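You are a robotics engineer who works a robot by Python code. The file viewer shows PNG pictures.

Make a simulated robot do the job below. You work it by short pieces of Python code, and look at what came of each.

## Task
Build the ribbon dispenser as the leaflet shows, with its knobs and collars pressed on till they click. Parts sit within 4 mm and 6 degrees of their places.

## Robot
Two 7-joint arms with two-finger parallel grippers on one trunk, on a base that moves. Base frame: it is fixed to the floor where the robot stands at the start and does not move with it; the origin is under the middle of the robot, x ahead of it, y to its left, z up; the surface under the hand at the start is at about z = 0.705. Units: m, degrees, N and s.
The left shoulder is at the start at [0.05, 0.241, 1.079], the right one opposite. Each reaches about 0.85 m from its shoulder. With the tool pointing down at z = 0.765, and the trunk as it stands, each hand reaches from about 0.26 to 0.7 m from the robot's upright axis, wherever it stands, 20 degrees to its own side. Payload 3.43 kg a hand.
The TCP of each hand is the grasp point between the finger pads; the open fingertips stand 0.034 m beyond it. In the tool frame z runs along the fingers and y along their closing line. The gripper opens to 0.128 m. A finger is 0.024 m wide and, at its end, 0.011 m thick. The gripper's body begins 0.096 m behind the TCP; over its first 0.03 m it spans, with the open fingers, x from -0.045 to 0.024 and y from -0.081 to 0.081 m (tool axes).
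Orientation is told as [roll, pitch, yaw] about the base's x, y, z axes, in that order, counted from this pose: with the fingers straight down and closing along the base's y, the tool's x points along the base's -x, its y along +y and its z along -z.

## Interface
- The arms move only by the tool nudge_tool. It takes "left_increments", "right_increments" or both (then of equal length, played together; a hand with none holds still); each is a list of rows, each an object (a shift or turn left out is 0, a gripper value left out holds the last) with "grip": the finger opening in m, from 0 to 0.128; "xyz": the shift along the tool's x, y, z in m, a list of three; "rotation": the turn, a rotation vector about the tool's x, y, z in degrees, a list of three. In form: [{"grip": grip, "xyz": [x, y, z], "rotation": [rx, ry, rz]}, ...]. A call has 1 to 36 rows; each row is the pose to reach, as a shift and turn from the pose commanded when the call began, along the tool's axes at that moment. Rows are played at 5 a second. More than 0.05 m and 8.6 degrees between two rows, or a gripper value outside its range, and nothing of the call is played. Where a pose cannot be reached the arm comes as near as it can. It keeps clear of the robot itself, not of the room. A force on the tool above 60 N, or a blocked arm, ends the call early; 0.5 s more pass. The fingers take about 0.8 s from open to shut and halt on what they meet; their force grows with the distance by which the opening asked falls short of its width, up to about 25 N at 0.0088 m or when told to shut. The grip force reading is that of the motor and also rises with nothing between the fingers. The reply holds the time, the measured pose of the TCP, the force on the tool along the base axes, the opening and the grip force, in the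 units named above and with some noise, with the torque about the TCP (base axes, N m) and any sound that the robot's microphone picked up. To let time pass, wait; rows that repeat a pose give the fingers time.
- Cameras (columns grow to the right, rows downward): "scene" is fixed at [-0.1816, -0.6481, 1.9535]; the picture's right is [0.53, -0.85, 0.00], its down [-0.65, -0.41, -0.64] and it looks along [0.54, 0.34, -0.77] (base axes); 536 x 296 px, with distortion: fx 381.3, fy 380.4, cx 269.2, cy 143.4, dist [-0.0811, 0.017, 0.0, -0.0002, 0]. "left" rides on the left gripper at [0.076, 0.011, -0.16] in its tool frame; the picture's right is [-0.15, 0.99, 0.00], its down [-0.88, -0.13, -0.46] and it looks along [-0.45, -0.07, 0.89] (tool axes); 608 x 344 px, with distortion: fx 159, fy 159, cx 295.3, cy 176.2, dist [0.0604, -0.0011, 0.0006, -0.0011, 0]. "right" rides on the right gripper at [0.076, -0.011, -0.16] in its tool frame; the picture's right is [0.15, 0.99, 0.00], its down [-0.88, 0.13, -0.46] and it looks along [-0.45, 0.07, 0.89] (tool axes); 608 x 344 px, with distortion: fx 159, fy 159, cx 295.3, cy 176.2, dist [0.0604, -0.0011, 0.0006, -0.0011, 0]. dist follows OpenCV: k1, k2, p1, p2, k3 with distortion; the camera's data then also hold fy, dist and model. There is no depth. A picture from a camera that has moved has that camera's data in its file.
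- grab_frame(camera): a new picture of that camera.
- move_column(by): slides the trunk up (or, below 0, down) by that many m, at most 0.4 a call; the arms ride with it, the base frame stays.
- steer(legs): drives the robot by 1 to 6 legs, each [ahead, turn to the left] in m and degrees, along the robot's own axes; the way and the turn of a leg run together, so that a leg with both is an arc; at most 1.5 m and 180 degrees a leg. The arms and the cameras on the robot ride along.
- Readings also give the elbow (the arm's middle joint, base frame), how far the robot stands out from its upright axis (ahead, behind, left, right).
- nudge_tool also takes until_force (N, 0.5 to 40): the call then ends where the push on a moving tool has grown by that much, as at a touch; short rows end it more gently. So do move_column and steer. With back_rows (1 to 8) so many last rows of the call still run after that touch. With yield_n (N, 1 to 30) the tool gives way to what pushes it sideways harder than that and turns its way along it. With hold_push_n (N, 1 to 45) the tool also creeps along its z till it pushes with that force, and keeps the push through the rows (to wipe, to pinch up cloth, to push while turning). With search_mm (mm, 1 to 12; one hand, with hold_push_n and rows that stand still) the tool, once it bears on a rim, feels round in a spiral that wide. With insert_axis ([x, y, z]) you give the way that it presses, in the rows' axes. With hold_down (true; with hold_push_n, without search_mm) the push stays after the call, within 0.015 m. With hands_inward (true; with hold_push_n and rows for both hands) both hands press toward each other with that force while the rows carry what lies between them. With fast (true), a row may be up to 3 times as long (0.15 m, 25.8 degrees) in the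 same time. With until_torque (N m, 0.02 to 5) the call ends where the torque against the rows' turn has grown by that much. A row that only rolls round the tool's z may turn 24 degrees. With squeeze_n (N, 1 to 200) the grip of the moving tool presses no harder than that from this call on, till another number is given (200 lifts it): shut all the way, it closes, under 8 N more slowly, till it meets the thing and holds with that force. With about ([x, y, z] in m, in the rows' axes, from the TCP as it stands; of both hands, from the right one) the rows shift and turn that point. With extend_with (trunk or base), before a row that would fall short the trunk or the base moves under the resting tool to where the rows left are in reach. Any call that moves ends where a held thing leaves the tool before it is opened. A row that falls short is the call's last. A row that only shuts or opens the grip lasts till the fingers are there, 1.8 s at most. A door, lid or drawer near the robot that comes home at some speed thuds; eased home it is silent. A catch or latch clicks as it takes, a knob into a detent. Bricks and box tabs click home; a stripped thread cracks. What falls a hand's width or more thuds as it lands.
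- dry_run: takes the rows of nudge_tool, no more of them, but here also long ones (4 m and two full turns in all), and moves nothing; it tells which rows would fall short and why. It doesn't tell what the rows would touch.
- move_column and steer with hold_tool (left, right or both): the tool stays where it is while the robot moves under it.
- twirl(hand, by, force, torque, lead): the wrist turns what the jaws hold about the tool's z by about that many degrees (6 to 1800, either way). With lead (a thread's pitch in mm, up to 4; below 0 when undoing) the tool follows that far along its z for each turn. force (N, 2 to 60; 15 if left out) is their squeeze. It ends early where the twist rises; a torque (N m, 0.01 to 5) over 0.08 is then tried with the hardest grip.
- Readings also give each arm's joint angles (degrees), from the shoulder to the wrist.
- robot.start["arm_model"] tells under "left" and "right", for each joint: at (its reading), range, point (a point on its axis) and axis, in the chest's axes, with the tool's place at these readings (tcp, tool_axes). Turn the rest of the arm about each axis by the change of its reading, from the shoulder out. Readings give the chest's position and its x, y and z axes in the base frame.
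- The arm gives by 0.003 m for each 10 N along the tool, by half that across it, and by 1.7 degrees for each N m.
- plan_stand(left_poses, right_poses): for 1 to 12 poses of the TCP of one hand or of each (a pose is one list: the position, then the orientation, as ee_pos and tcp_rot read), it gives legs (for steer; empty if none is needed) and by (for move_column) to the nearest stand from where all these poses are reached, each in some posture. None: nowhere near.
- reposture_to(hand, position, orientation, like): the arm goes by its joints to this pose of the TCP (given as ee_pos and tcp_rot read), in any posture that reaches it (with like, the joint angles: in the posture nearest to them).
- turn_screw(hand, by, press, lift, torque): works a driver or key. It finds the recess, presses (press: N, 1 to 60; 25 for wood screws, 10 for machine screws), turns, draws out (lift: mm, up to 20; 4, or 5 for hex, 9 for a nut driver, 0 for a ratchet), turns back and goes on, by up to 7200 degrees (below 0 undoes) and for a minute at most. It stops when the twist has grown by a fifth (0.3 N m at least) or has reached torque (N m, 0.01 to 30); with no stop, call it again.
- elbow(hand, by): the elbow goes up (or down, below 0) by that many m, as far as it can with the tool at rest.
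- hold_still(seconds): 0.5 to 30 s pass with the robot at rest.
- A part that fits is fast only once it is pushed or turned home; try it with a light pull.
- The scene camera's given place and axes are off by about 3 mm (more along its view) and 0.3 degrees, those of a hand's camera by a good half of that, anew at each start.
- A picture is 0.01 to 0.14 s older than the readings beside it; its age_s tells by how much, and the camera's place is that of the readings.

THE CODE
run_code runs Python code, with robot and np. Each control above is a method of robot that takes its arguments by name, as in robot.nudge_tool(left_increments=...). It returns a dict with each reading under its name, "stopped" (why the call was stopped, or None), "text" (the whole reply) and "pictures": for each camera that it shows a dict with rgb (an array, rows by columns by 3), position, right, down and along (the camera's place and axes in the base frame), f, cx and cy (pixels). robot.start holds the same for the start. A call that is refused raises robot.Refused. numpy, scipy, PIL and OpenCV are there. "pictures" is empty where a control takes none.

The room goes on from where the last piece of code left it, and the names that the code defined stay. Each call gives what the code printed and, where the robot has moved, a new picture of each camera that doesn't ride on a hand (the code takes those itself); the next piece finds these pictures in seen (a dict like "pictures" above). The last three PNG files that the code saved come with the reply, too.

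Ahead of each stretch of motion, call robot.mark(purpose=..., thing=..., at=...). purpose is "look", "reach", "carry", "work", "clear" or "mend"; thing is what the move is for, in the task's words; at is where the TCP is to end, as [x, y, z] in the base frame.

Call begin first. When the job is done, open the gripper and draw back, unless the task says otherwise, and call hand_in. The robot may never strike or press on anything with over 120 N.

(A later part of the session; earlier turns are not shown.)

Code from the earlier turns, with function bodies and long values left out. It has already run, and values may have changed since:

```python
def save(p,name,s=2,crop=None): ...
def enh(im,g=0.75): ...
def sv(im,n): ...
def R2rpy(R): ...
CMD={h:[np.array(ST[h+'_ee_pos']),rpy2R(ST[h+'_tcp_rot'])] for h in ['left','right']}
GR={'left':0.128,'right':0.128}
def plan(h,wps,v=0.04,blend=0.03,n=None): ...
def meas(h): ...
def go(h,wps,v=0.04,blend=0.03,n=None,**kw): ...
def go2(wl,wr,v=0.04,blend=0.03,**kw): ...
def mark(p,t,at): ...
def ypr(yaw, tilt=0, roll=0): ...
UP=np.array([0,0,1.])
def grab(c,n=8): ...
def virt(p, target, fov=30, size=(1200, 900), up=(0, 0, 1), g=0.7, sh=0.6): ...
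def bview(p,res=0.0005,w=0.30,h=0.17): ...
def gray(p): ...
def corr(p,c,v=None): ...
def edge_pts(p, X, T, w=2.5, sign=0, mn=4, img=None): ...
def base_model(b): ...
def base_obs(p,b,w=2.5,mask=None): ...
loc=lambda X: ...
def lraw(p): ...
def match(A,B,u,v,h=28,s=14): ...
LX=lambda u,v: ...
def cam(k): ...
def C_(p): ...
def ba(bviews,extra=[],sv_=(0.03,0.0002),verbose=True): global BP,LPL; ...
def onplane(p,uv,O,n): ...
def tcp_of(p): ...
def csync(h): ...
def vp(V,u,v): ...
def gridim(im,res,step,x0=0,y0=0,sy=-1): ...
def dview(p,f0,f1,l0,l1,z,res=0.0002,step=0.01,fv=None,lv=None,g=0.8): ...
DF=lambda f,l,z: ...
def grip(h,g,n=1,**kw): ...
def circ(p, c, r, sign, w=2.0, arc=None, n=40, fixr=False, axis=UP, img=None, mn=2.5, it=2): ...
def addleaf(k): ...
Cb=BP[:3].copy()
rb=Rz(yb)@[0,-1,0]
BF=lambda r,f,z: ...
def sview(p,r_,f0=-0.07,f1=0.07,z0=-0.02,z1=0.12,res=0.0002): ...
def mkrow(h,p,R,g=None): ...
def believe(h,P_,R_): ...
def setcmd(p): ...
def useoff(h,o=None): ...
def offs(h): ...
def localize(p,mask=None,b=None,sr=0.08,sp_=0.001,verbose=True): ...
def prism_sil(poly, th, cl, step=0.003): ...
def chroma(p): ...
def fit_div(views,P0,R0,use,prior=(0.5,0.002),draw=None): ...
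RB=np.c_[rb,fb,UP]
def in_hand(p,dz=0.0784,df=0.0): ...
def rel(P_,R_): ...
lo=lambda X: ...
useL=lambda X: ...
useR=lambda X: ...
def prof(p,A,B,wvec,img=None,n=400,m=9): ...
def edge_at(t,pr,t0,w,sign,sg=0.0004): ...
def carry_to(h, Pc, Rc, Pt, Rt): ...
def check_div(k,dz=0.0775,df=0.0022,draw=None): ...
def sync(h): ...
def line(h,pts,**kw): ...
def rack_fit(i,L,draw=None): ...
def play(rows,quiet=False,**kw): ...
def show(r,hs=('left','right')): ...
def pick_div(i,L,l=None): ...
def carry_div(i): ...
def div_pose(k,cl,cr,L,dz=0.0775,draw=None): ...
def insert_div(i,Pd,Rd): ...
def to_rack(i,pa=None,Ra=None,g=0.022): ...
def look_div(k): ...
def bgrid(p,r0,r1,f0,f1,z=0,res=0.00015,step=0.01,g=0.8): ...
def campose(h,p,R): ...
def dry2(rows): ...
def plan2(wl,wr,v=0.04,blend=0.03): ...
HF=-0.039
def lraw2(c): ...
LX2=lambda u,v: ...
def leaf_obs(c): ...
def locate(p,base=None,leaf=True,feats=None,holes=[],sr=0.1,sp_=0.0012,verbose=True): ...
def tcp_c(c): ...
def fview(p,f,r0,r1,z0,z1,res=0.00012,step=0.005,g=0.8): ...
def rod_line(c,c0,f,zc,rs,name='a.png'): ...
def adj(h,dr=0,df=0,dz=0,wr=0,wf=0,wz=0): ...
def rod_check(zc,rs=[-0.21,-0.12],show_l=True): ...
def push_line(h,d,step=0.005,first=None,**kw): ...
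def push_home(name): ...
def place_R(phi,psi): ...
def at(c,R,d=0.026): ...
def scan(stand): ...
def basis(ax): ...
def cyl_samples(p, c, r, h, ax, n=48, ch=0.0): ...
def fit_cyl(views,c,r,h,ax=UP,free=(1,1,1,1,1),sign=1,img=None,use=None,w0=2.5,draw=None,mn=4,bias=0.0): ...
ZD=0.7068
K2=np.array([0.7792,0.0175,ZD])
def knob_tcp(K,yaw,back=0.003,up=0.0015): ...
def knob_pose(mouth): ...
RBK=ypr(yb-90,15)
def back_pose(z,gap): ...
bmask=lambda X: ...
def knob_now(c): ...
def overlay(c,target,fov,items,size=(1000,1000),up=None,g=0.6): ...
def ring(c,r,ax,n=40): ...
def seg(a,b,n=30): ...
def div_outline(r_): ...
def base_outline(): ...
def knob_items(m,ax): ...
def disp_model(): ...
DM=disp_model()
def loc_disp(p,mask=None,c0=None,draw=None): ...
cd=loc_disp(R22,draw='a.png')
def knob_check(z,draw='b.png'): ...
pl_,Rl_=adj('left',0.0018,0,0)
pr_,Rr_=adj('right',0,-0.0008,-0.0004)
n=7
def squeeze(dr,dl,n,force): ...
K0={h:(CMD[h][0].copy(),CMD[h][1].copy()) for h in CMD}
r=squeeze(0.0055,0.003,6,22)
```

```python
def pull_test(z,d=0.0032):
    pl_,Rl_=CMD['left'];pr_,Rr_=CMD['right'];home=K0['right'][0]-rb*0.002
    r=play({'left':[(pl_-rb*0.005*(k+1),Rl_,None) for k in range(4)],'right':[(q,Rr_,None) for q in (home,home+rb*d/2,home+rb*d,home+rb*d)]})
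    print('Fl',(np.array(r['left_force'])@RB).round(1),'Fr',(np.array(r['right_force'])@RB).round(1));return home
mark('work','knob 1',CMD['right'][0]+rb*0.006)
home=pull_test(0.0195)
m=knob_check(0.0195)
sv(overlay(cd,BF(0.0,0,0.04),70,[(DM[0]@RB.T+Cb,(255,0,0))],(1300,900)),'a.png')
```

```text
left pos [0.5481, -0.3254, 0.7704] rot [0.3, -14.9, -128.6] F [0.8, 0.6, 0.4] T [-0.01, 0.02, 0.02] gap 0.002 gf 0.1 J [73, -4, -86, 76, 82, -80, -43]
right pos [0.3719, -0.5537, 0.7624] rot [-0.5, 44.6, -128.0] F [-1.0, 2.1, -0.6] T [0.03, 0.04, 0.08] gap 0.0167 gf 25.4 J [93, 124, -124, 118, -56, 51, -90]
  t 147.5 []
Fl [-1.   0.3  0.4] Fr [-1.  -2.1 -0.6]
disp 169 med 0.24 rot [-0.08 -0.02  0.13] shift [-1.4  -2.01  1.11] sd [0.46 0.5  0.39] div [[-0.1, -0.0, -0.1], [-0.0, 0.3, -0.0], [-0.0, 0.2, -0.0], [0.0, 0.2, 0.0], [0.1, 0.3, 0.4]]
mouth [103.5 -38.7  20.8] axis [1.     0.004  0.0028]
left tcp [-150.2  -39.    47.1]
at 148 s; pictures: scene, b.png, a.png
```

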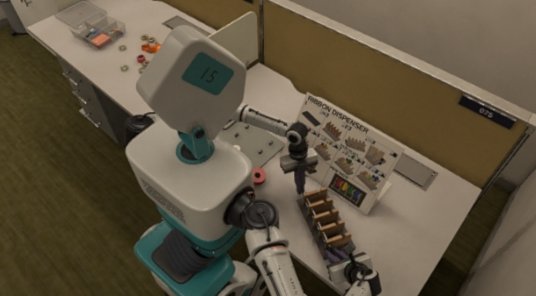

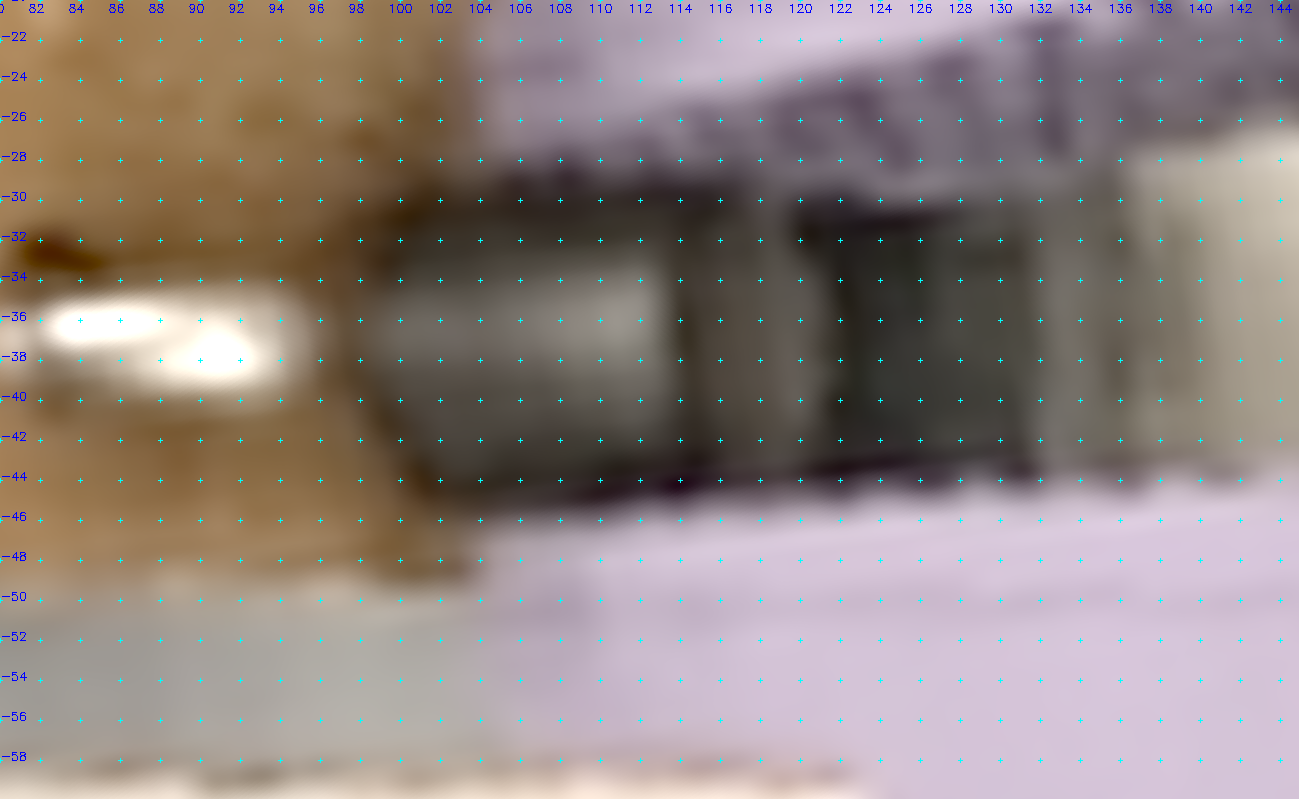

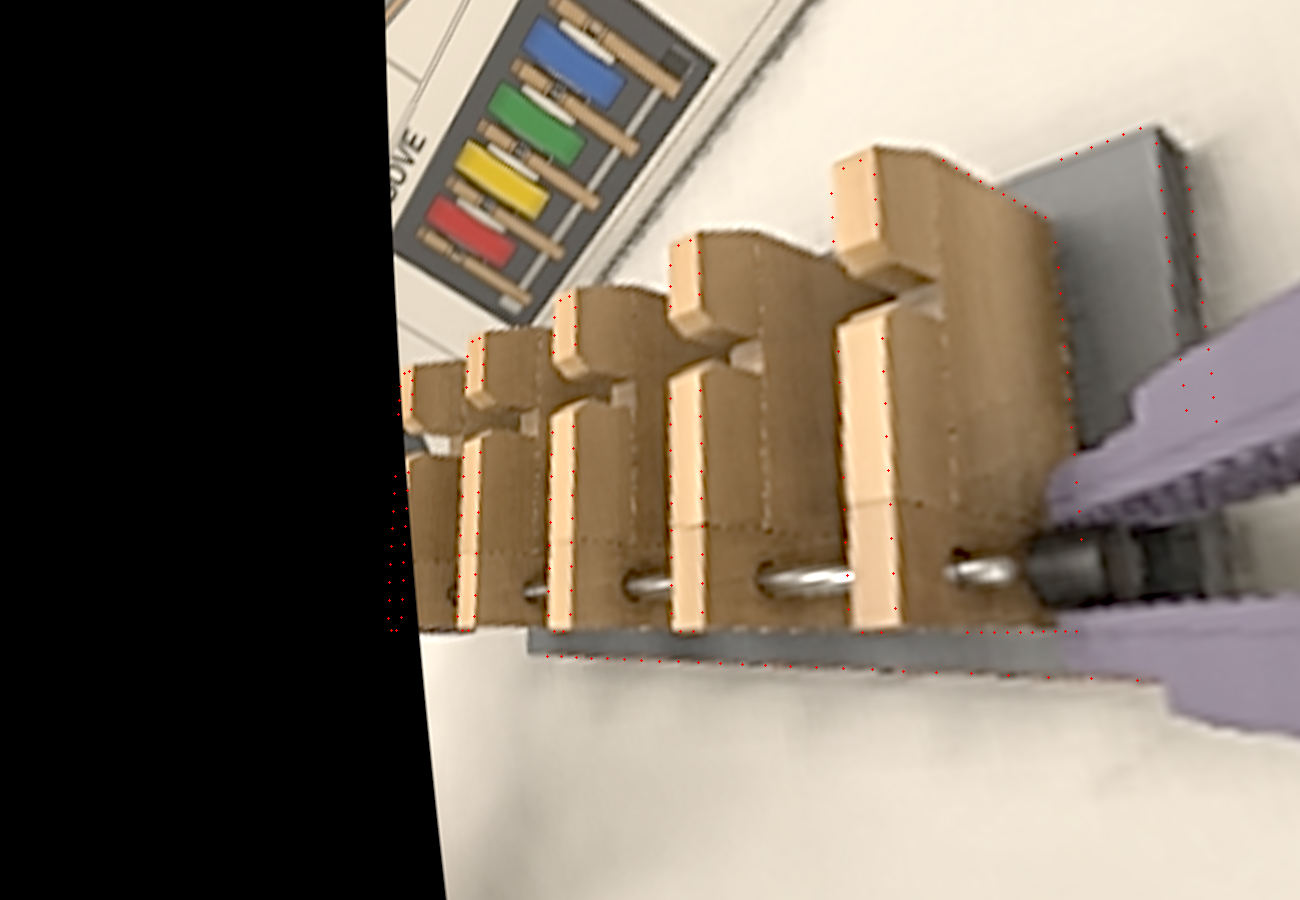

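```python
pr_,Rr_=CMD['right']
r=play({'right':[(pr_+rb*0.0013,Rr_,None),(pr_+rb*0.0026,Rr_,None),(pr_+rb*0.0026,Rr_,None),(pr_+rb*0.0026,Rr_,None)]});print('Fr',(np.array(r['right_force'])@RB).round(1))
m=knob_check(0.0195)
sv(overlay(cd,BF(0.0,0,0.04),70,[(DM[0]@RB.T+Cb,(255,0,0))],(1300,900)),'a.png')
```

```text
right pos [0.3699, -0.5541, 0.7626] rot [-0.3, 44.7, -128.3] F [0.8, 3.3, -0.8] T [0.04, 0.02, 0.09] gap 0.0167 gf 24.8 J [93, 124, -124, 118, -56, 51, -91]
  t 148.4 []
Fr [-3.1 -1.4 -0.8]
disp 169 med 0.23 rot [-0.05 -0.02  0.21] shift [-1.02 -1.64 -0.11] sd [0.46 0.5  0.39] div [[0.0, 0.0, 0.0], [0.0, 0.3, 0.0], [-0.0, 0.3, -0.0], [-0.0, 0.2, -0.1], [0.0, 0.2, 1.3]]
mouth [104.4 -38.8  21. ] axis [1.     0.0025 0.0014]
left tcp [-149.9  -39.    47.2]
at 148 s; pictures: scene, b.png, a.png
```

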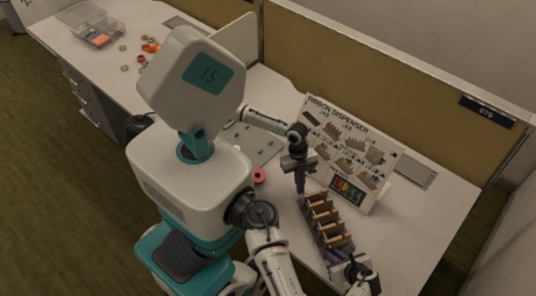

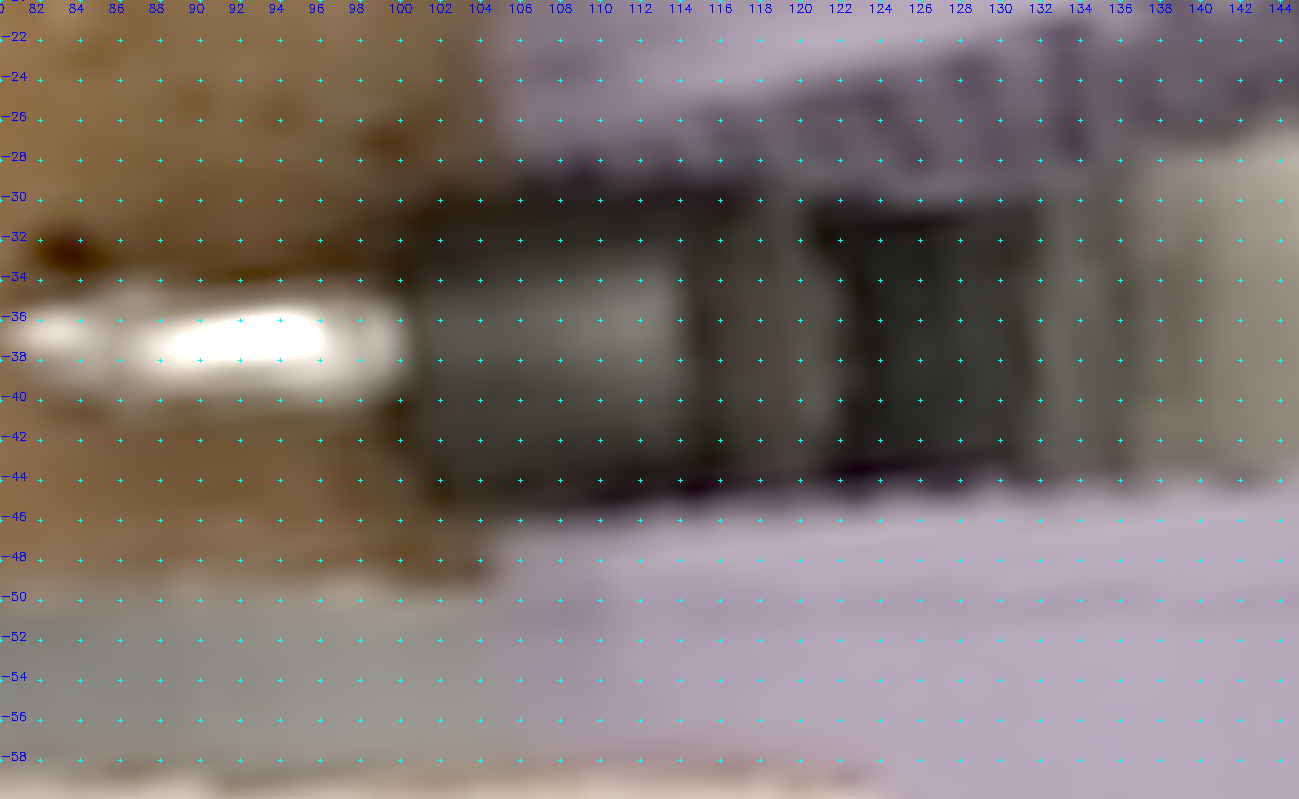

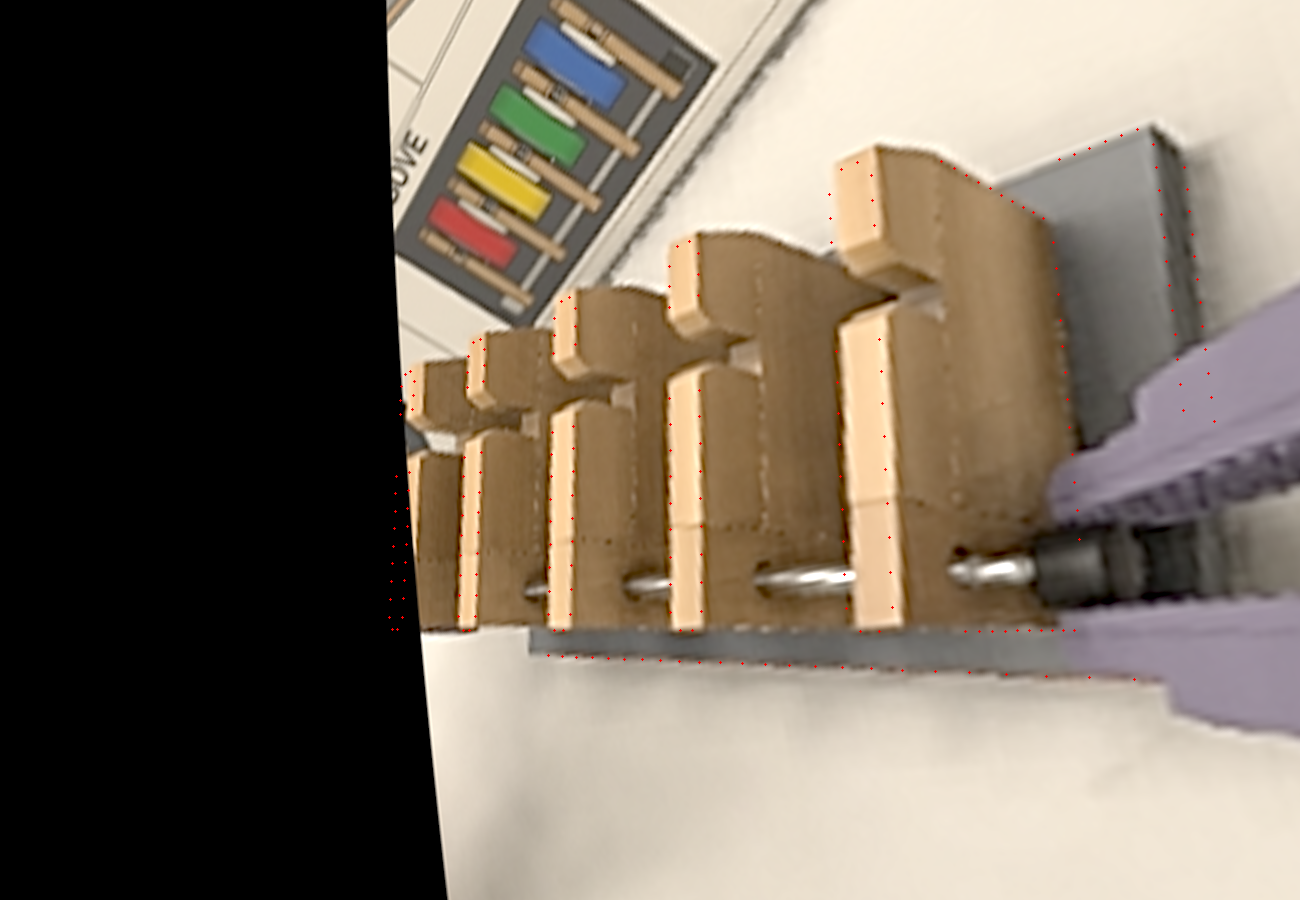

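```python
pr_,Rr_=CMD['right'];q=home+rb*0.0008
mark('clear','knob 1',q+rb*0.03+UP*0.04)
r=play({'right':[((pr_+q)/2,Rr_,0.0),(q,Rr_,0.0),(q,Rr_,0.0),(q,Rr_,0.032)]})
for h in CMD: useoff(h)
p,R=CMD['right'];pl_,Rl_=CMD['left']
pg,Rk=knob_tcp(K2,14,back=0.0);pa=pg-Rk[:,2]*0.02+UP*0.014
wr=[(p+rb*0.03+UP*0.04,R),(p+rb*0.01+UP*0.10,ypr(-120,-38)),([0.44,-0.49,0.88],ypr(-80,-15)),([0.55,-0.30,0.87],ypr(-20,22)),([0.66,-0.08,0.83],ypr(12,43)),(pa,Rk)]
wl=[(pl_-rb*0.03+UP*0.06,Rl_),([0.60,-0.12,0.87],ypr(-110,8)),([0.58,0.12,0.88],ypr(-85,0)),([0.56,0.20,0.88],ypr(-75,0))]
n=len(plan('right',wr,0.042,0.02));nl=int(n*0.7);rl=plan('left',wl,0.04,0.02,n=nl)
rows={'left':rl+[rl[-1]]*(n-nl),'right':plan('right',wr,0.042,0.02)};print(n)
if dry2(rows):
    mark('reach','knob 2',pg);r=play(rows);print(r['left_elbow'],r['right_elbow'])
    R23=grab('right',16);L23=grab('left',16)
    c23=locate(R23);a,b=tcp_c(c23);print(a-pa,R2rpy(b))
    print(fit_cyl([c23],K2,0.0088,0.0134,free=(1,1,0,0,0),use=lambda N,t:t>0.4,draw='a.png'))
    save(enh(R23['fl'][::-1,::-1]),'r.png',2.5);save(enh(L23['fl'][::-1,::-1]),'l.png',2.5)
```

```text
right pos [0.3729, -0.5529, 0.7622] rot [-0.1, 45.0, -128.5] F [0.1, 0.4, -0.6] T [0.0, -0.01, 0.0] gap 0.0318 gf 0.0 J [93, 124, -125, 118, -56, 50, -90]
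  t 149.7 []
29
right hand would fall short: row 29 (row 29: the arm would meet the robot's body; short by 0.006 m and 0.0 degrees; the last pose is in reach with the trunk moved by -0.25 m; with extend_with the robot looks for a place from which the rows are in reach)
at 150 s; pictures: scene
```

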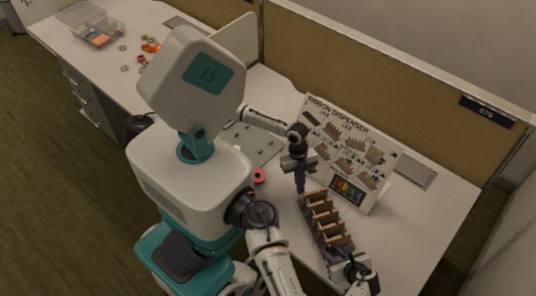

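```python
for yk in (25,33,40,48):
    pg,Rk=knob_tcp(K2,yk,back=0.0,up=0.0058);pa=pg-Rk[:,2]*0.02+UP*0.012
    wr=[(p+rb*0.03+UP*0.04,R),(p+rb*0.01+UP*0.10,ypr(-120,-38)),([0.44,-0.49,0.88],ypr(-80,-15)),([0.56,-0.30,0.87],ypr(-15,22)),([0.68,-0.09,0.83],ypr(yk-3,43)),(pa,Rk)]
    rr_=plan('right',wr,0.042,0.02);n=len(rr_);nl=int(n*0.7);rl=plan('left',wl,0.04,0.02,n=nl)
    rows={'left':rl+[rl[-1]]*(n+2-nl),'right':rr_+[(pg,Rk,0.032),(pg+Rk[:,2]*0.006,Rk,0.032)]};print(yk,n,end=' ');dry2(rows)
```

```text
25 30 every row is in reach
33 31 every row is in reach
40 32 every row is in reach
48 33 every row is in reach
at 150 s; pictures: scene
```

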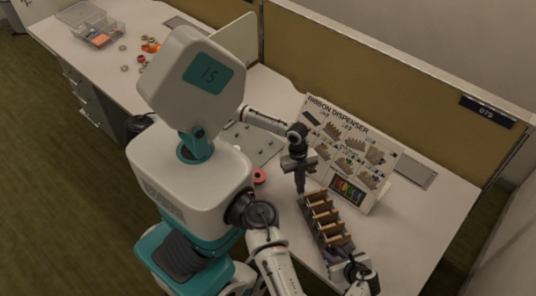

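```python
yk=30
pg,Rk=knob_tcp(K2,yk,back=0.0,up=0.0058);pa=pg-Rk[:,2]*0.02+UP*0.012
wr=[(p+rb*0.03+UP*0.04,R),(p+rb*0.01+UP*0.10,ypr(-120,-38)),([0.44,-0.49,0.88],ypr(-80,-15)),([0.56,-0.30,0.87],ypr(-15,22)),([0.68,-0.09,0.83],ypr(yk-3,43)),(pa,Rk)]
rr_=plan('right',wr,0.042,0.02);n=len(rr_);nl=int(n*0.7);rl=plan('left',wl,0.04,0.02,n=nl)
rows={'left':rl+[rl[-1]]*(n-nl),'right':rr_}
mark('reach','knob 2',pg);r=play(rows);print(r['left_elbow'],r['right_elbow'])
R23=grab('right',16);L23=grab('left',16)
c23=locate(R23);a,b=tcp_c(c23);print(a-pa,R2rpy(b))
print(fit_cyl([c23],K2,0.0088,0.0134,free=(1,1,0,0,0),use=lambda N,t:t>0.4,draw='a.png'))
save(enh(R23['fl'][::-1,::-1]),'r.png',2.5);save(enh(L23['fl'][::-1,::-1]),'l.png',2.5)
```

```text
left pos [0.5594, 0.198, 0.8793] rot [-0.2, 0.1, -75.2] F [-0.6, -0.4, 0.3] T [0.02, 0.03, -0.03] gap 0.002 gf 0.0 J [83, 86, -76, 125, 93, -96, -30]
right pos [0.7533, 0.0037, 0.772] rot [0.2, -45.0, 30.0] F [0.2, -0.1, 0.2] T [0.02, 0.0, 0.03] gap 0.0318 gf 0.0 J [78, -9, -103, 68, -138, 47, -116]
  t 156.2 []
[0.335, 0.3944, 1.0843] [0.5015, -0.3484, 1.0185]
locate right 3 ['st2', 'st3', 'col4'] base pts 0 med 0.47 rot [-0.02  0.03  0.15] shift (r,f,z) [-0.02  0.75 -0.95]
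[0.0013 0.     0.0007] [  0.1495 -45.1434  29.8431]
(array([0.7794, 0.0168, 0.7068, 0.0088, 0.0134]), [31], np.float64(0.09))
at 156 s; pictures: scene, a.png, r.png, l.png
```

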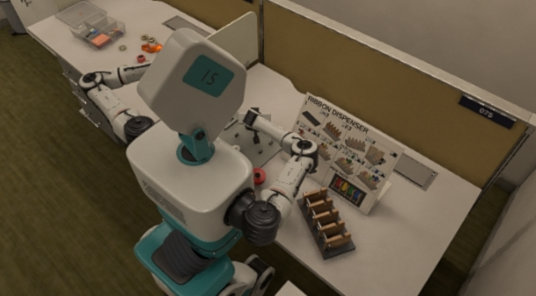

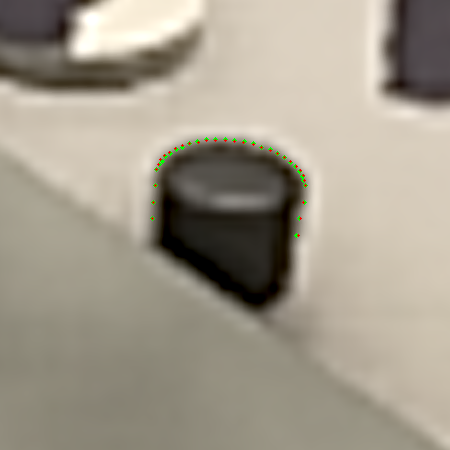

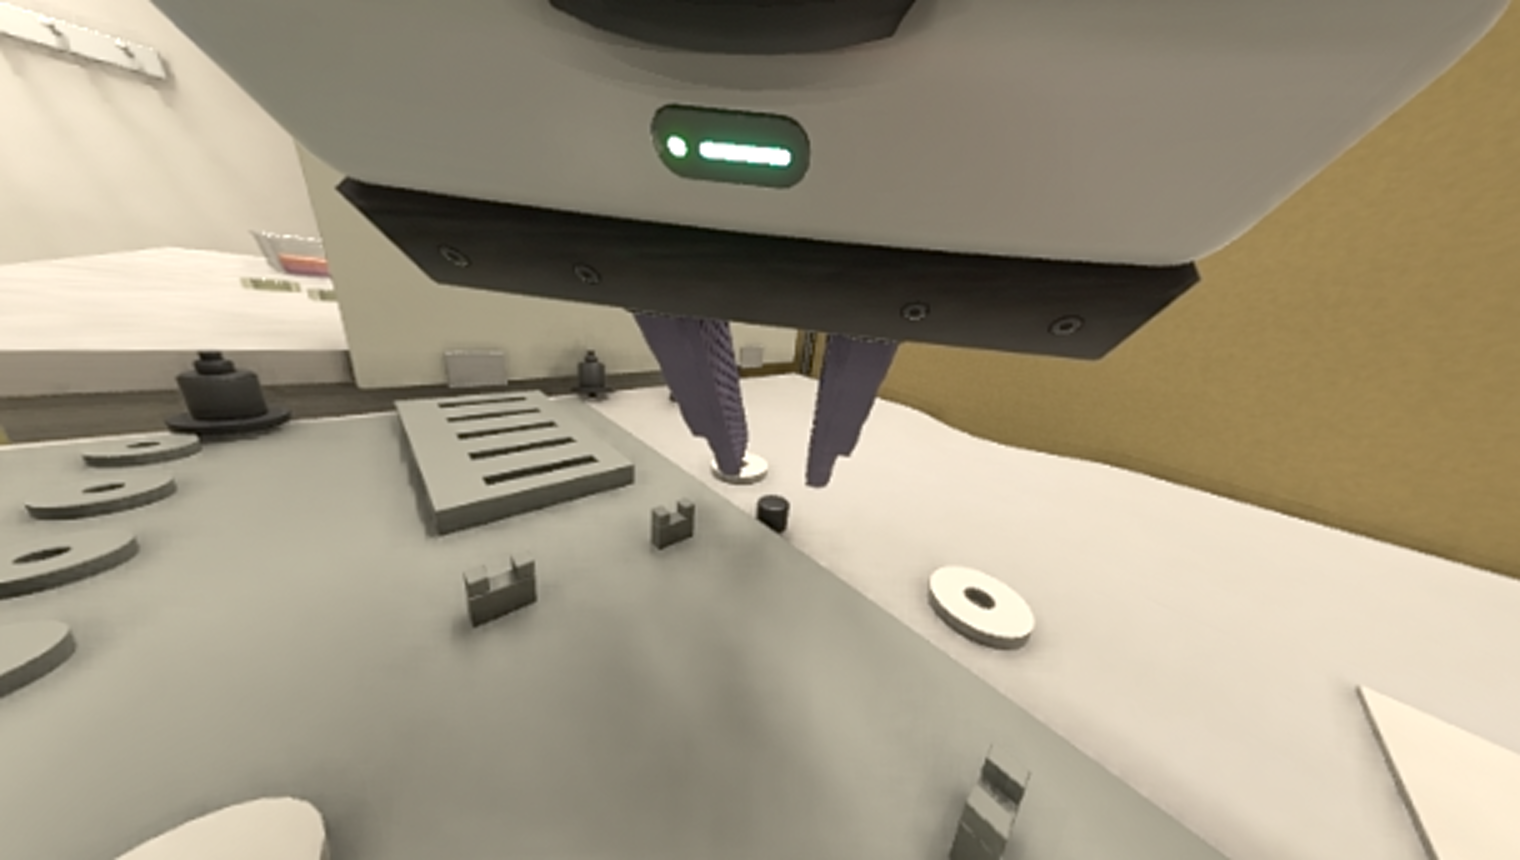

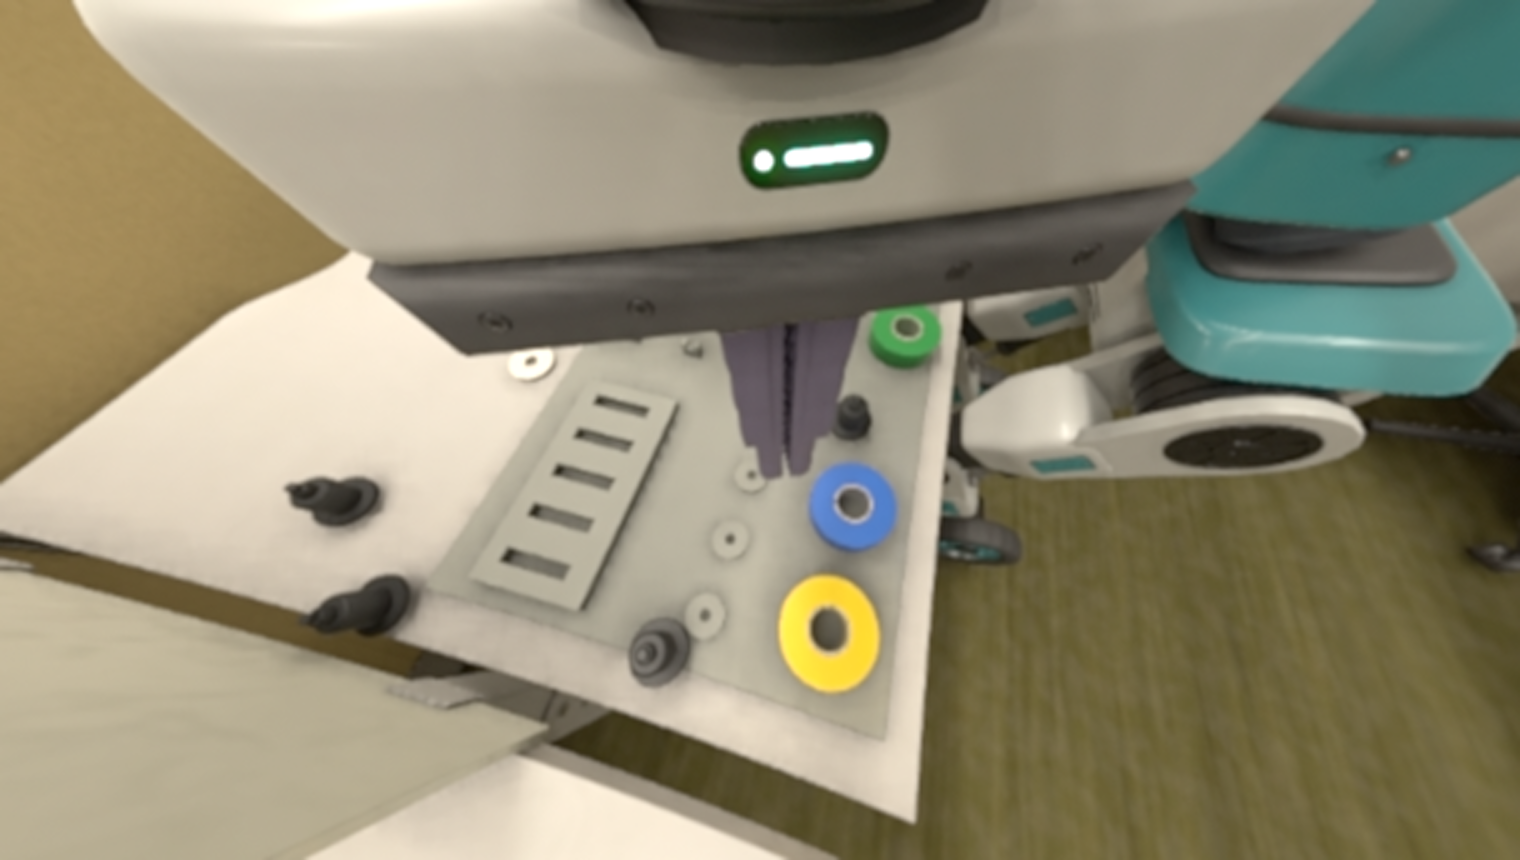

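```python
believe('right',*tcp_c(c23))
K2=np.array([0.7793,0.0171,ZD])
pg,Rk=knob_tcp(K2,yk,back=0.0,up=0.0058)
r=go('right',[(pg+UP*0.006-Rk[:,2]*0.003,Rk),(pg,Rk)],v=0.01,blend=0.004,until_force=5)
R24=grab('right',16);c24=locate(R24);a,b=tcp_c(c24);print(a-pg,R2rpy(b),'reading',meas('right')[0]-pg)
xk,n,m=fit_cyl([c24],K2,0.0088,0.0134,free=(1,1,0,0,0),use=lambda N,t:t>0.4);print(xk,n,m)
print('knob mouth in tool',b.T@(K2-a),b.T@(xk[:3]-a),'axis',b.T@UP)
KIN=((b.T@(K2-a)+b.T@(xk[:3]-a))/2*[1,0,1],b.T@UP)
r=grip('right',0.0)
R25=grab('right',16)
save(np.hstack([enh(R24['fl'][::-1,::-1][150:230,270:350],0.5),enh(R25['fl'][::-1,::-1][150:230,270:350],0.5)]),'r.png',10)
im,V=virt(c24,[0.70,0.29,0.735],45,(1600,700));sv(im,'a.png')
```

```text
right pos [0.7648, 0.0105, 0.7453] rot [0.3, -45.2, 29.8] F [-0.7, 0.5, 2.2] T [0.13, -0.07, 0.02] gap 0.0318 gf 0.3 J [74, -12, -104, 60, -139, 42, -118]
  t 157.7 []
locate right 1 ['col4'] base pts 0 med 0.1 rot [-0.02  0.01 -0.01] shift (r,f,z) [-0.93 -0.02  1.3 ]
[-0.0013 -0.0001  0.0011] [  0.3556 -45.2009  29.7144] reading [-0.001   0.0012  0.0002]
[0.7793 0.0173 0.7068 0.0088 0.0134] [31] 0.11
knob mouth in tool [ 0.0162 -0.0007  0.0396] [ 0.0161 -0.0006  0.0397] axis [-0.7096  0.0044 -0.7046]
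right pos [0.765, 0.0104, 0.7455] rot [-0.2, -45.0, 30.2] F [-1.1, -0.1, 2.0] T [0.01, -0.03, 0.02] gap 0.0166 gf 25.0 J [75, -12, -104, 60, -138, 43, -119]
  t 158.5 []
at 159 s; pictures: scene, r.png, a.png
```

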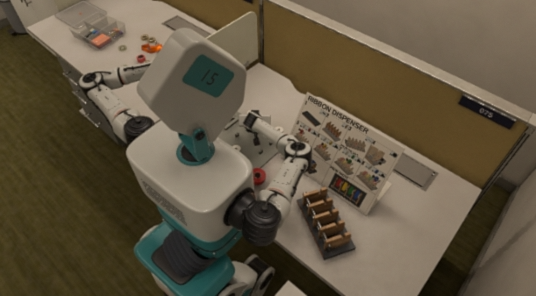

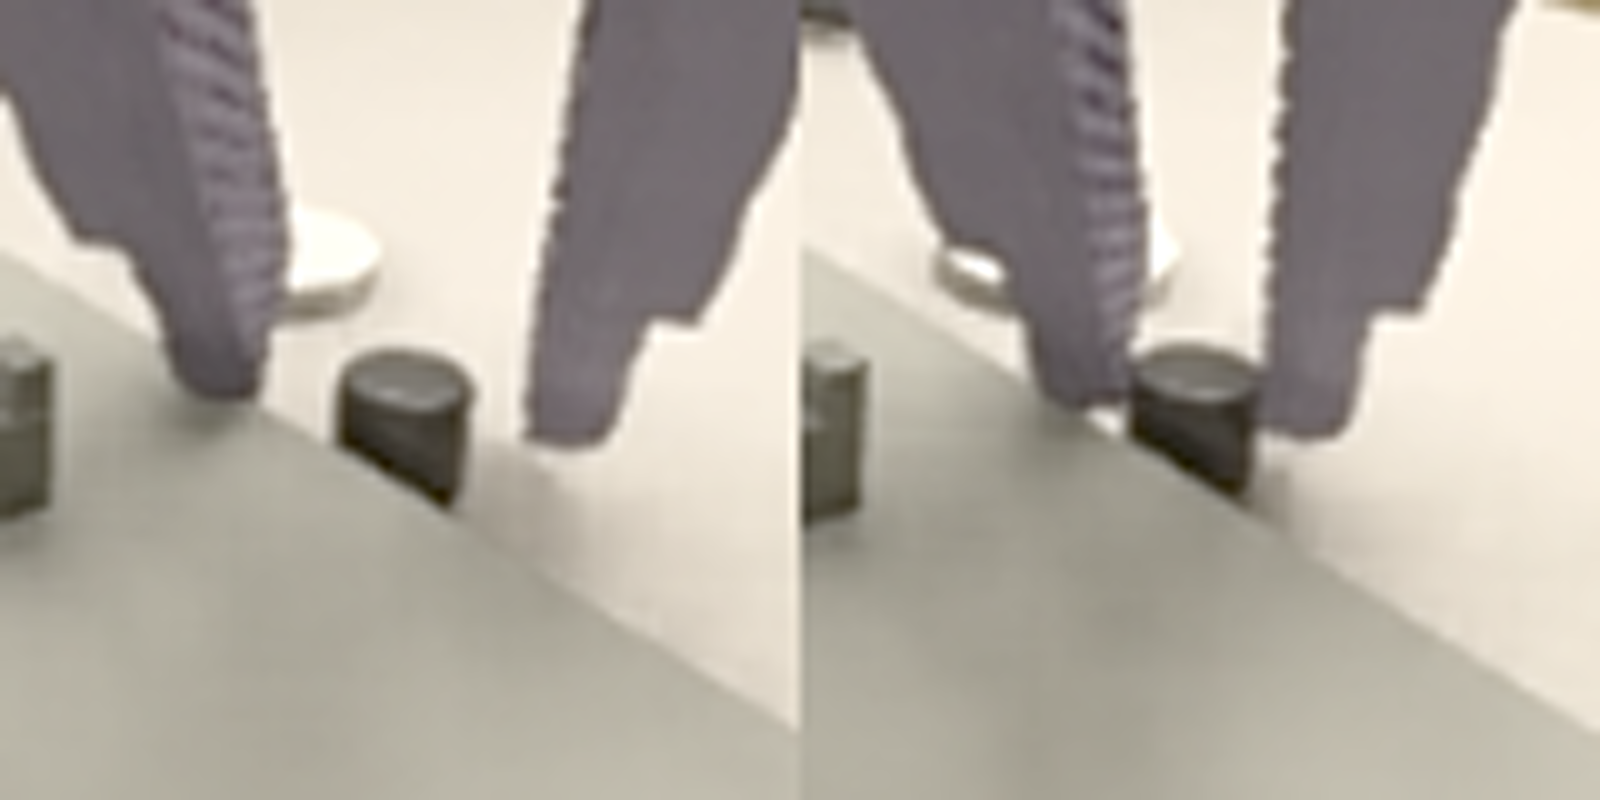

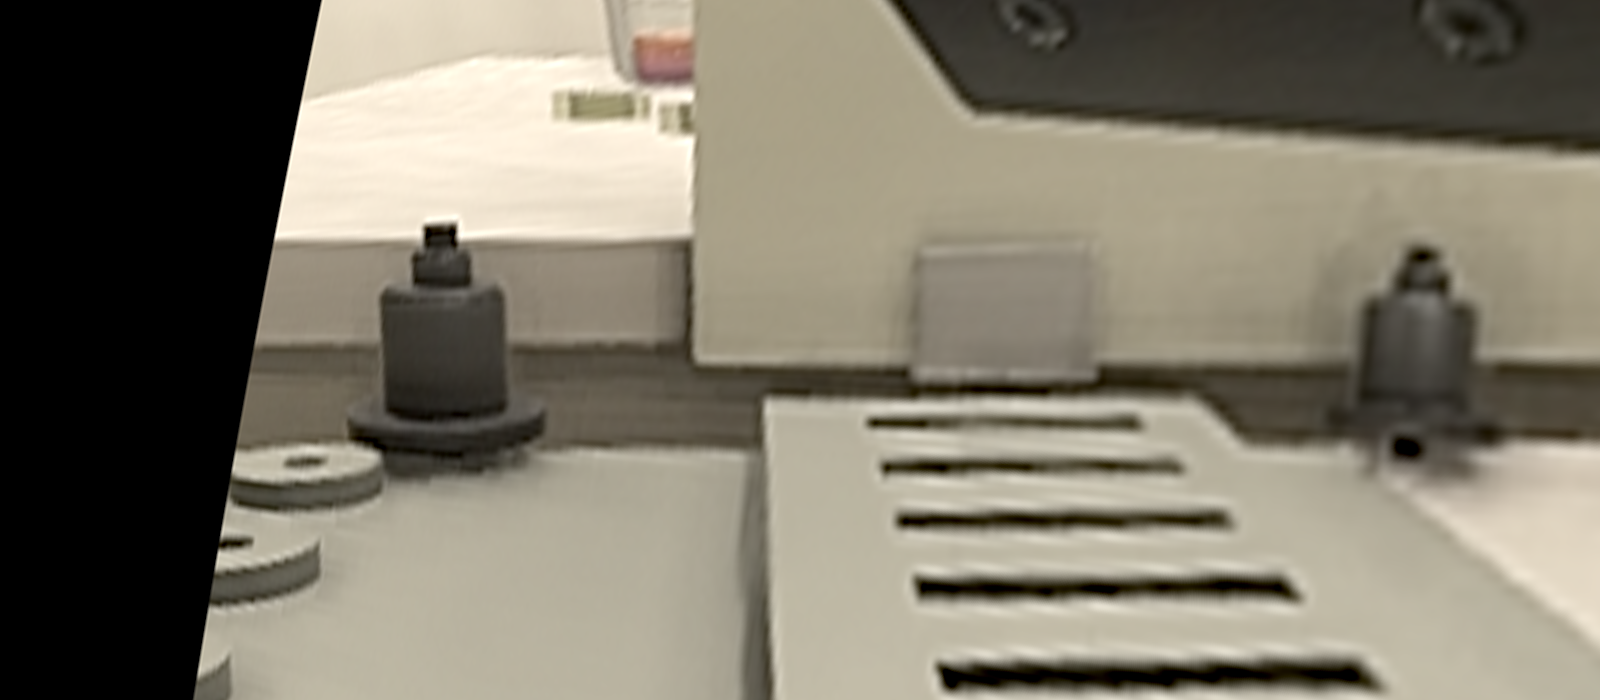

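```python
c25=corr(C_(R25),c24['v']);a5,b5=tcp_c(c25)
xk,n,m=fit_cyl([c25],K2,0.0088,0.0134,free=(0,1,1,0,0),use=lambda N,t:(t>0.9)&(abs(N@b5[:,1])<0.7));print(xk,n,m,b5.T@(xk[:3]-a5))
KIN=(b5.T@(xk[:3]-a5)*[1,0,1],KIN[1]*[1,0,1]/np.linalg.norm(KIN[1]*[1,0,1]))
for h in CMD: useoff(h)
p,R=CMD['right']
pk,Rk=knob_pose(BF(0.126,HF+0.002,0.050));pb,_=back_pose(0.05,0.006)
wr=[(p+UP*0.035,R),([0.68,-0.09,0.84],ypr(25,42)),([0.56,-0.30,0.87],ypr(-15,22)),([0.44,-0.49,0.88],ypr(-80,-15)),(pk+UP*0.04+rb*0.015,Rk),(pk,Rk)]
wl=[([0.58,0.12,0.88],ypr(-85,0)),([0.60,-0.12,0.87],ypr(-110,8)),(pb-rb*0.025+UP*0.015,RBK),(pb,RBK)]
rr_=plan('right',wr,0.042,0.02);n=len(rr_);nl=int(n*0.7);rl=plan('left',wl,0.04,0.02,n=nl)
rows={'left':[(CMD['left'][0],CMD['left'][1],GR['left'])]*(n-nl)+rl,'right':rr_};print(n)
if dry2(rows):
    mark('carry','knob 2',pk);r=play(rows)
    m=knob_check(0.0495)
    sv(overlay(cd,BF(0.115,-0.035,0.045),22,knob_items(*knob_now(cd)),(1000,800)),'a.png')
```

```text
[0.7793 0.0183 0.7084 0.0088 0.0134] [12] 0.06 [0.016  0.001  0.0382]
31
every row is in reach
left pos [0.5409, -0.3345, 0.7991] rot [-0.1, -14.9, -128.4] F [-0.7, 0.2, 0.1] T [-0.02, -0.02, -0.02] gap 0.002 gf 0.0 J [77, -5, -85, 77, 86, -82, -41]
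right pos [0.3528, -0.5751, 0.7898] rot [0.1, 44.6, -128.3] F [0.2, -0.2, -0.4] T [-0.03, 0.02, 0.01] gap 0.0166 gf 24.4 J [88, 129, -115, 118, -52, 57, -92]
  t 165.4 []
disp 199 med 0.21 rot [-0.02  0.04  0.07] shift [-0.29 -1.98 -0.66] sd [0.54 0.47 0.43] div [[0.0, 0.1, 0.0], [0.0, 0.4, 0.1], [0.1, 0.3, 0.1], [0.0, 0.1, 0.0], [0.0, 0.1, -0.2]]
mouth [126.5 -39.   49.7] axis [ 1.     -0.0004  0.0005]
left tcp [-137.7  -38.3   75.8]
mouth [126.5 -39.   49.7] axis [ 1.     -0.0004  0.0005]
at 165 s; pictures: scene, b.png, a.png
```

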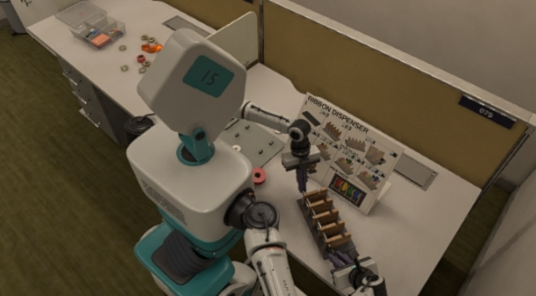

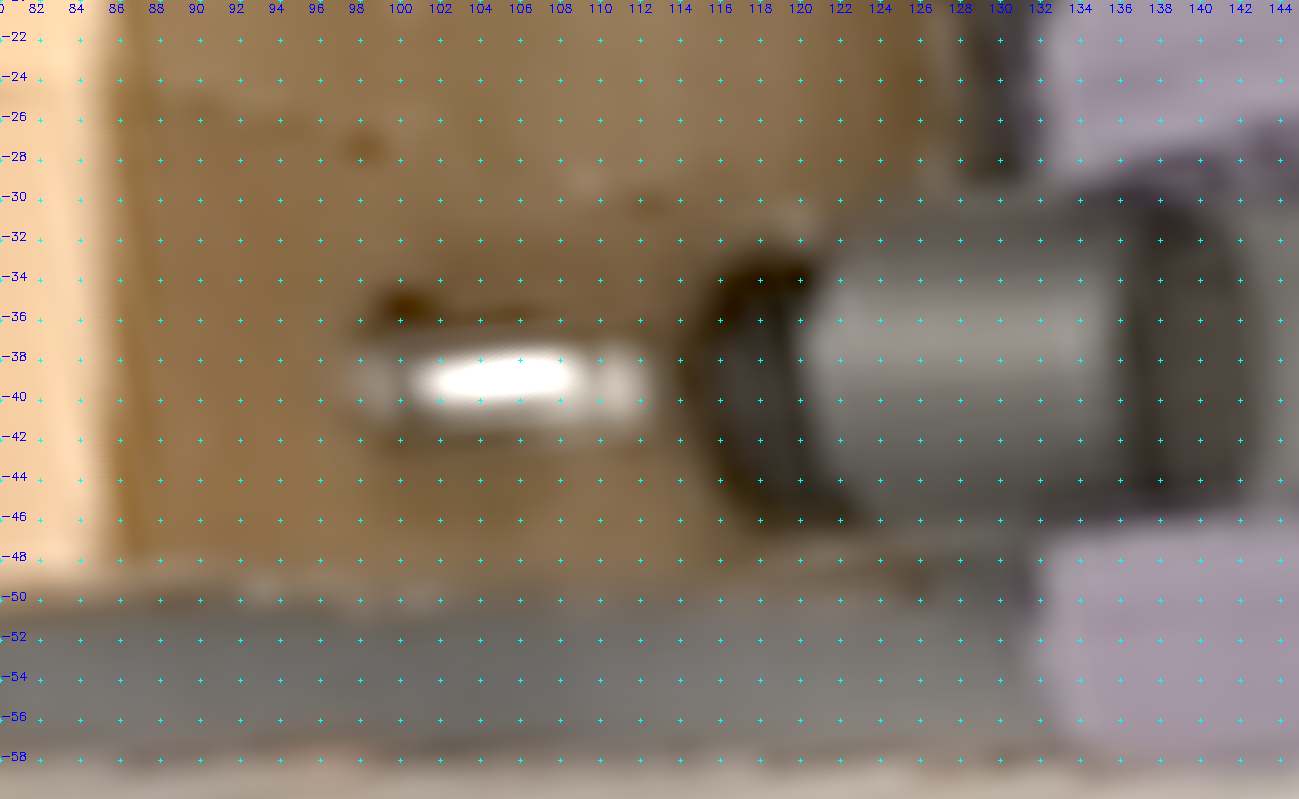

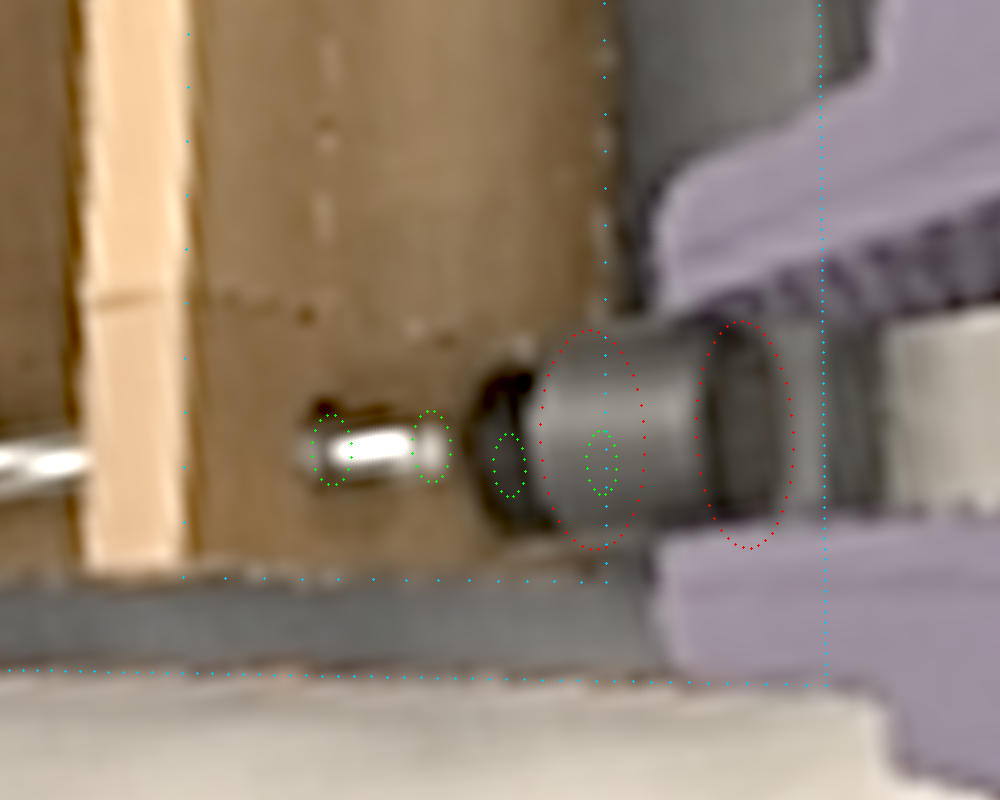

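```python
pl_,Rl_=adj('left',0.005,0,0);pr_,Rr_=adj('right',0,-0.0005,0.0003);ds=[0.004,0.008,0.012,0.0145,0.0165,0.0185,0.0205,0.0225]
mark('work','knob 2',pr_-rb*0.025)
r=play({'left':[(pl_,Rl_,None)]*len(ds),'right':[(pr_-rb*d,Rr_,None) for d in ds]},until_force=6)
print('Fl',np.array(r['left_force'])@RB,'Fr',np.array(r['right_force'])@RB)
m=knob_check(0.0495)
```

```text
left pos [0.5389, -0.3393, 0.7985] rot [0.0, -14.7, -128.4] F [2.2, 1.3, 0.9] T [0.02, -0.02, 0.01] gap 0.002 gf 0.1 J [77, -6, -85, 76, 85, -82, -40]
right pos [0.3686, -0.5561, 0.7902] rot [0.1, 44.6, -128.2] F [-2.4, -2.4, 1.4] T [0.01, -0.01, 0.02] gap 0.0166 gf 24.7 J [87, 127, -115, 121, -53, 54, -88]
  t 167.5 ['heard: snap']
Fl [-2.3853  0.9167  0.9   ] Fr [ 3.3716 -0.3902  1.4   ]
disp 178 med 0.26 rot [ 0.02 -0.01  0.09] shift [-0.72 -2.13 -0.75] sd [0.53 0.51 0.45] div [[0.1, 0.2, 0.1], [0.1, 0.0, 0.1], [0.1, 0.4, 0.2], [-0.2, 0.1, -0.3], [-0.1, 0.1, -0.1]]
mouth [103.8 -39.2  51.5] axis [1.     0.0009 0.0008]
left tcp [-133.2  -38.6   75.9]
at 167 s; pictures: scene, b.png
```

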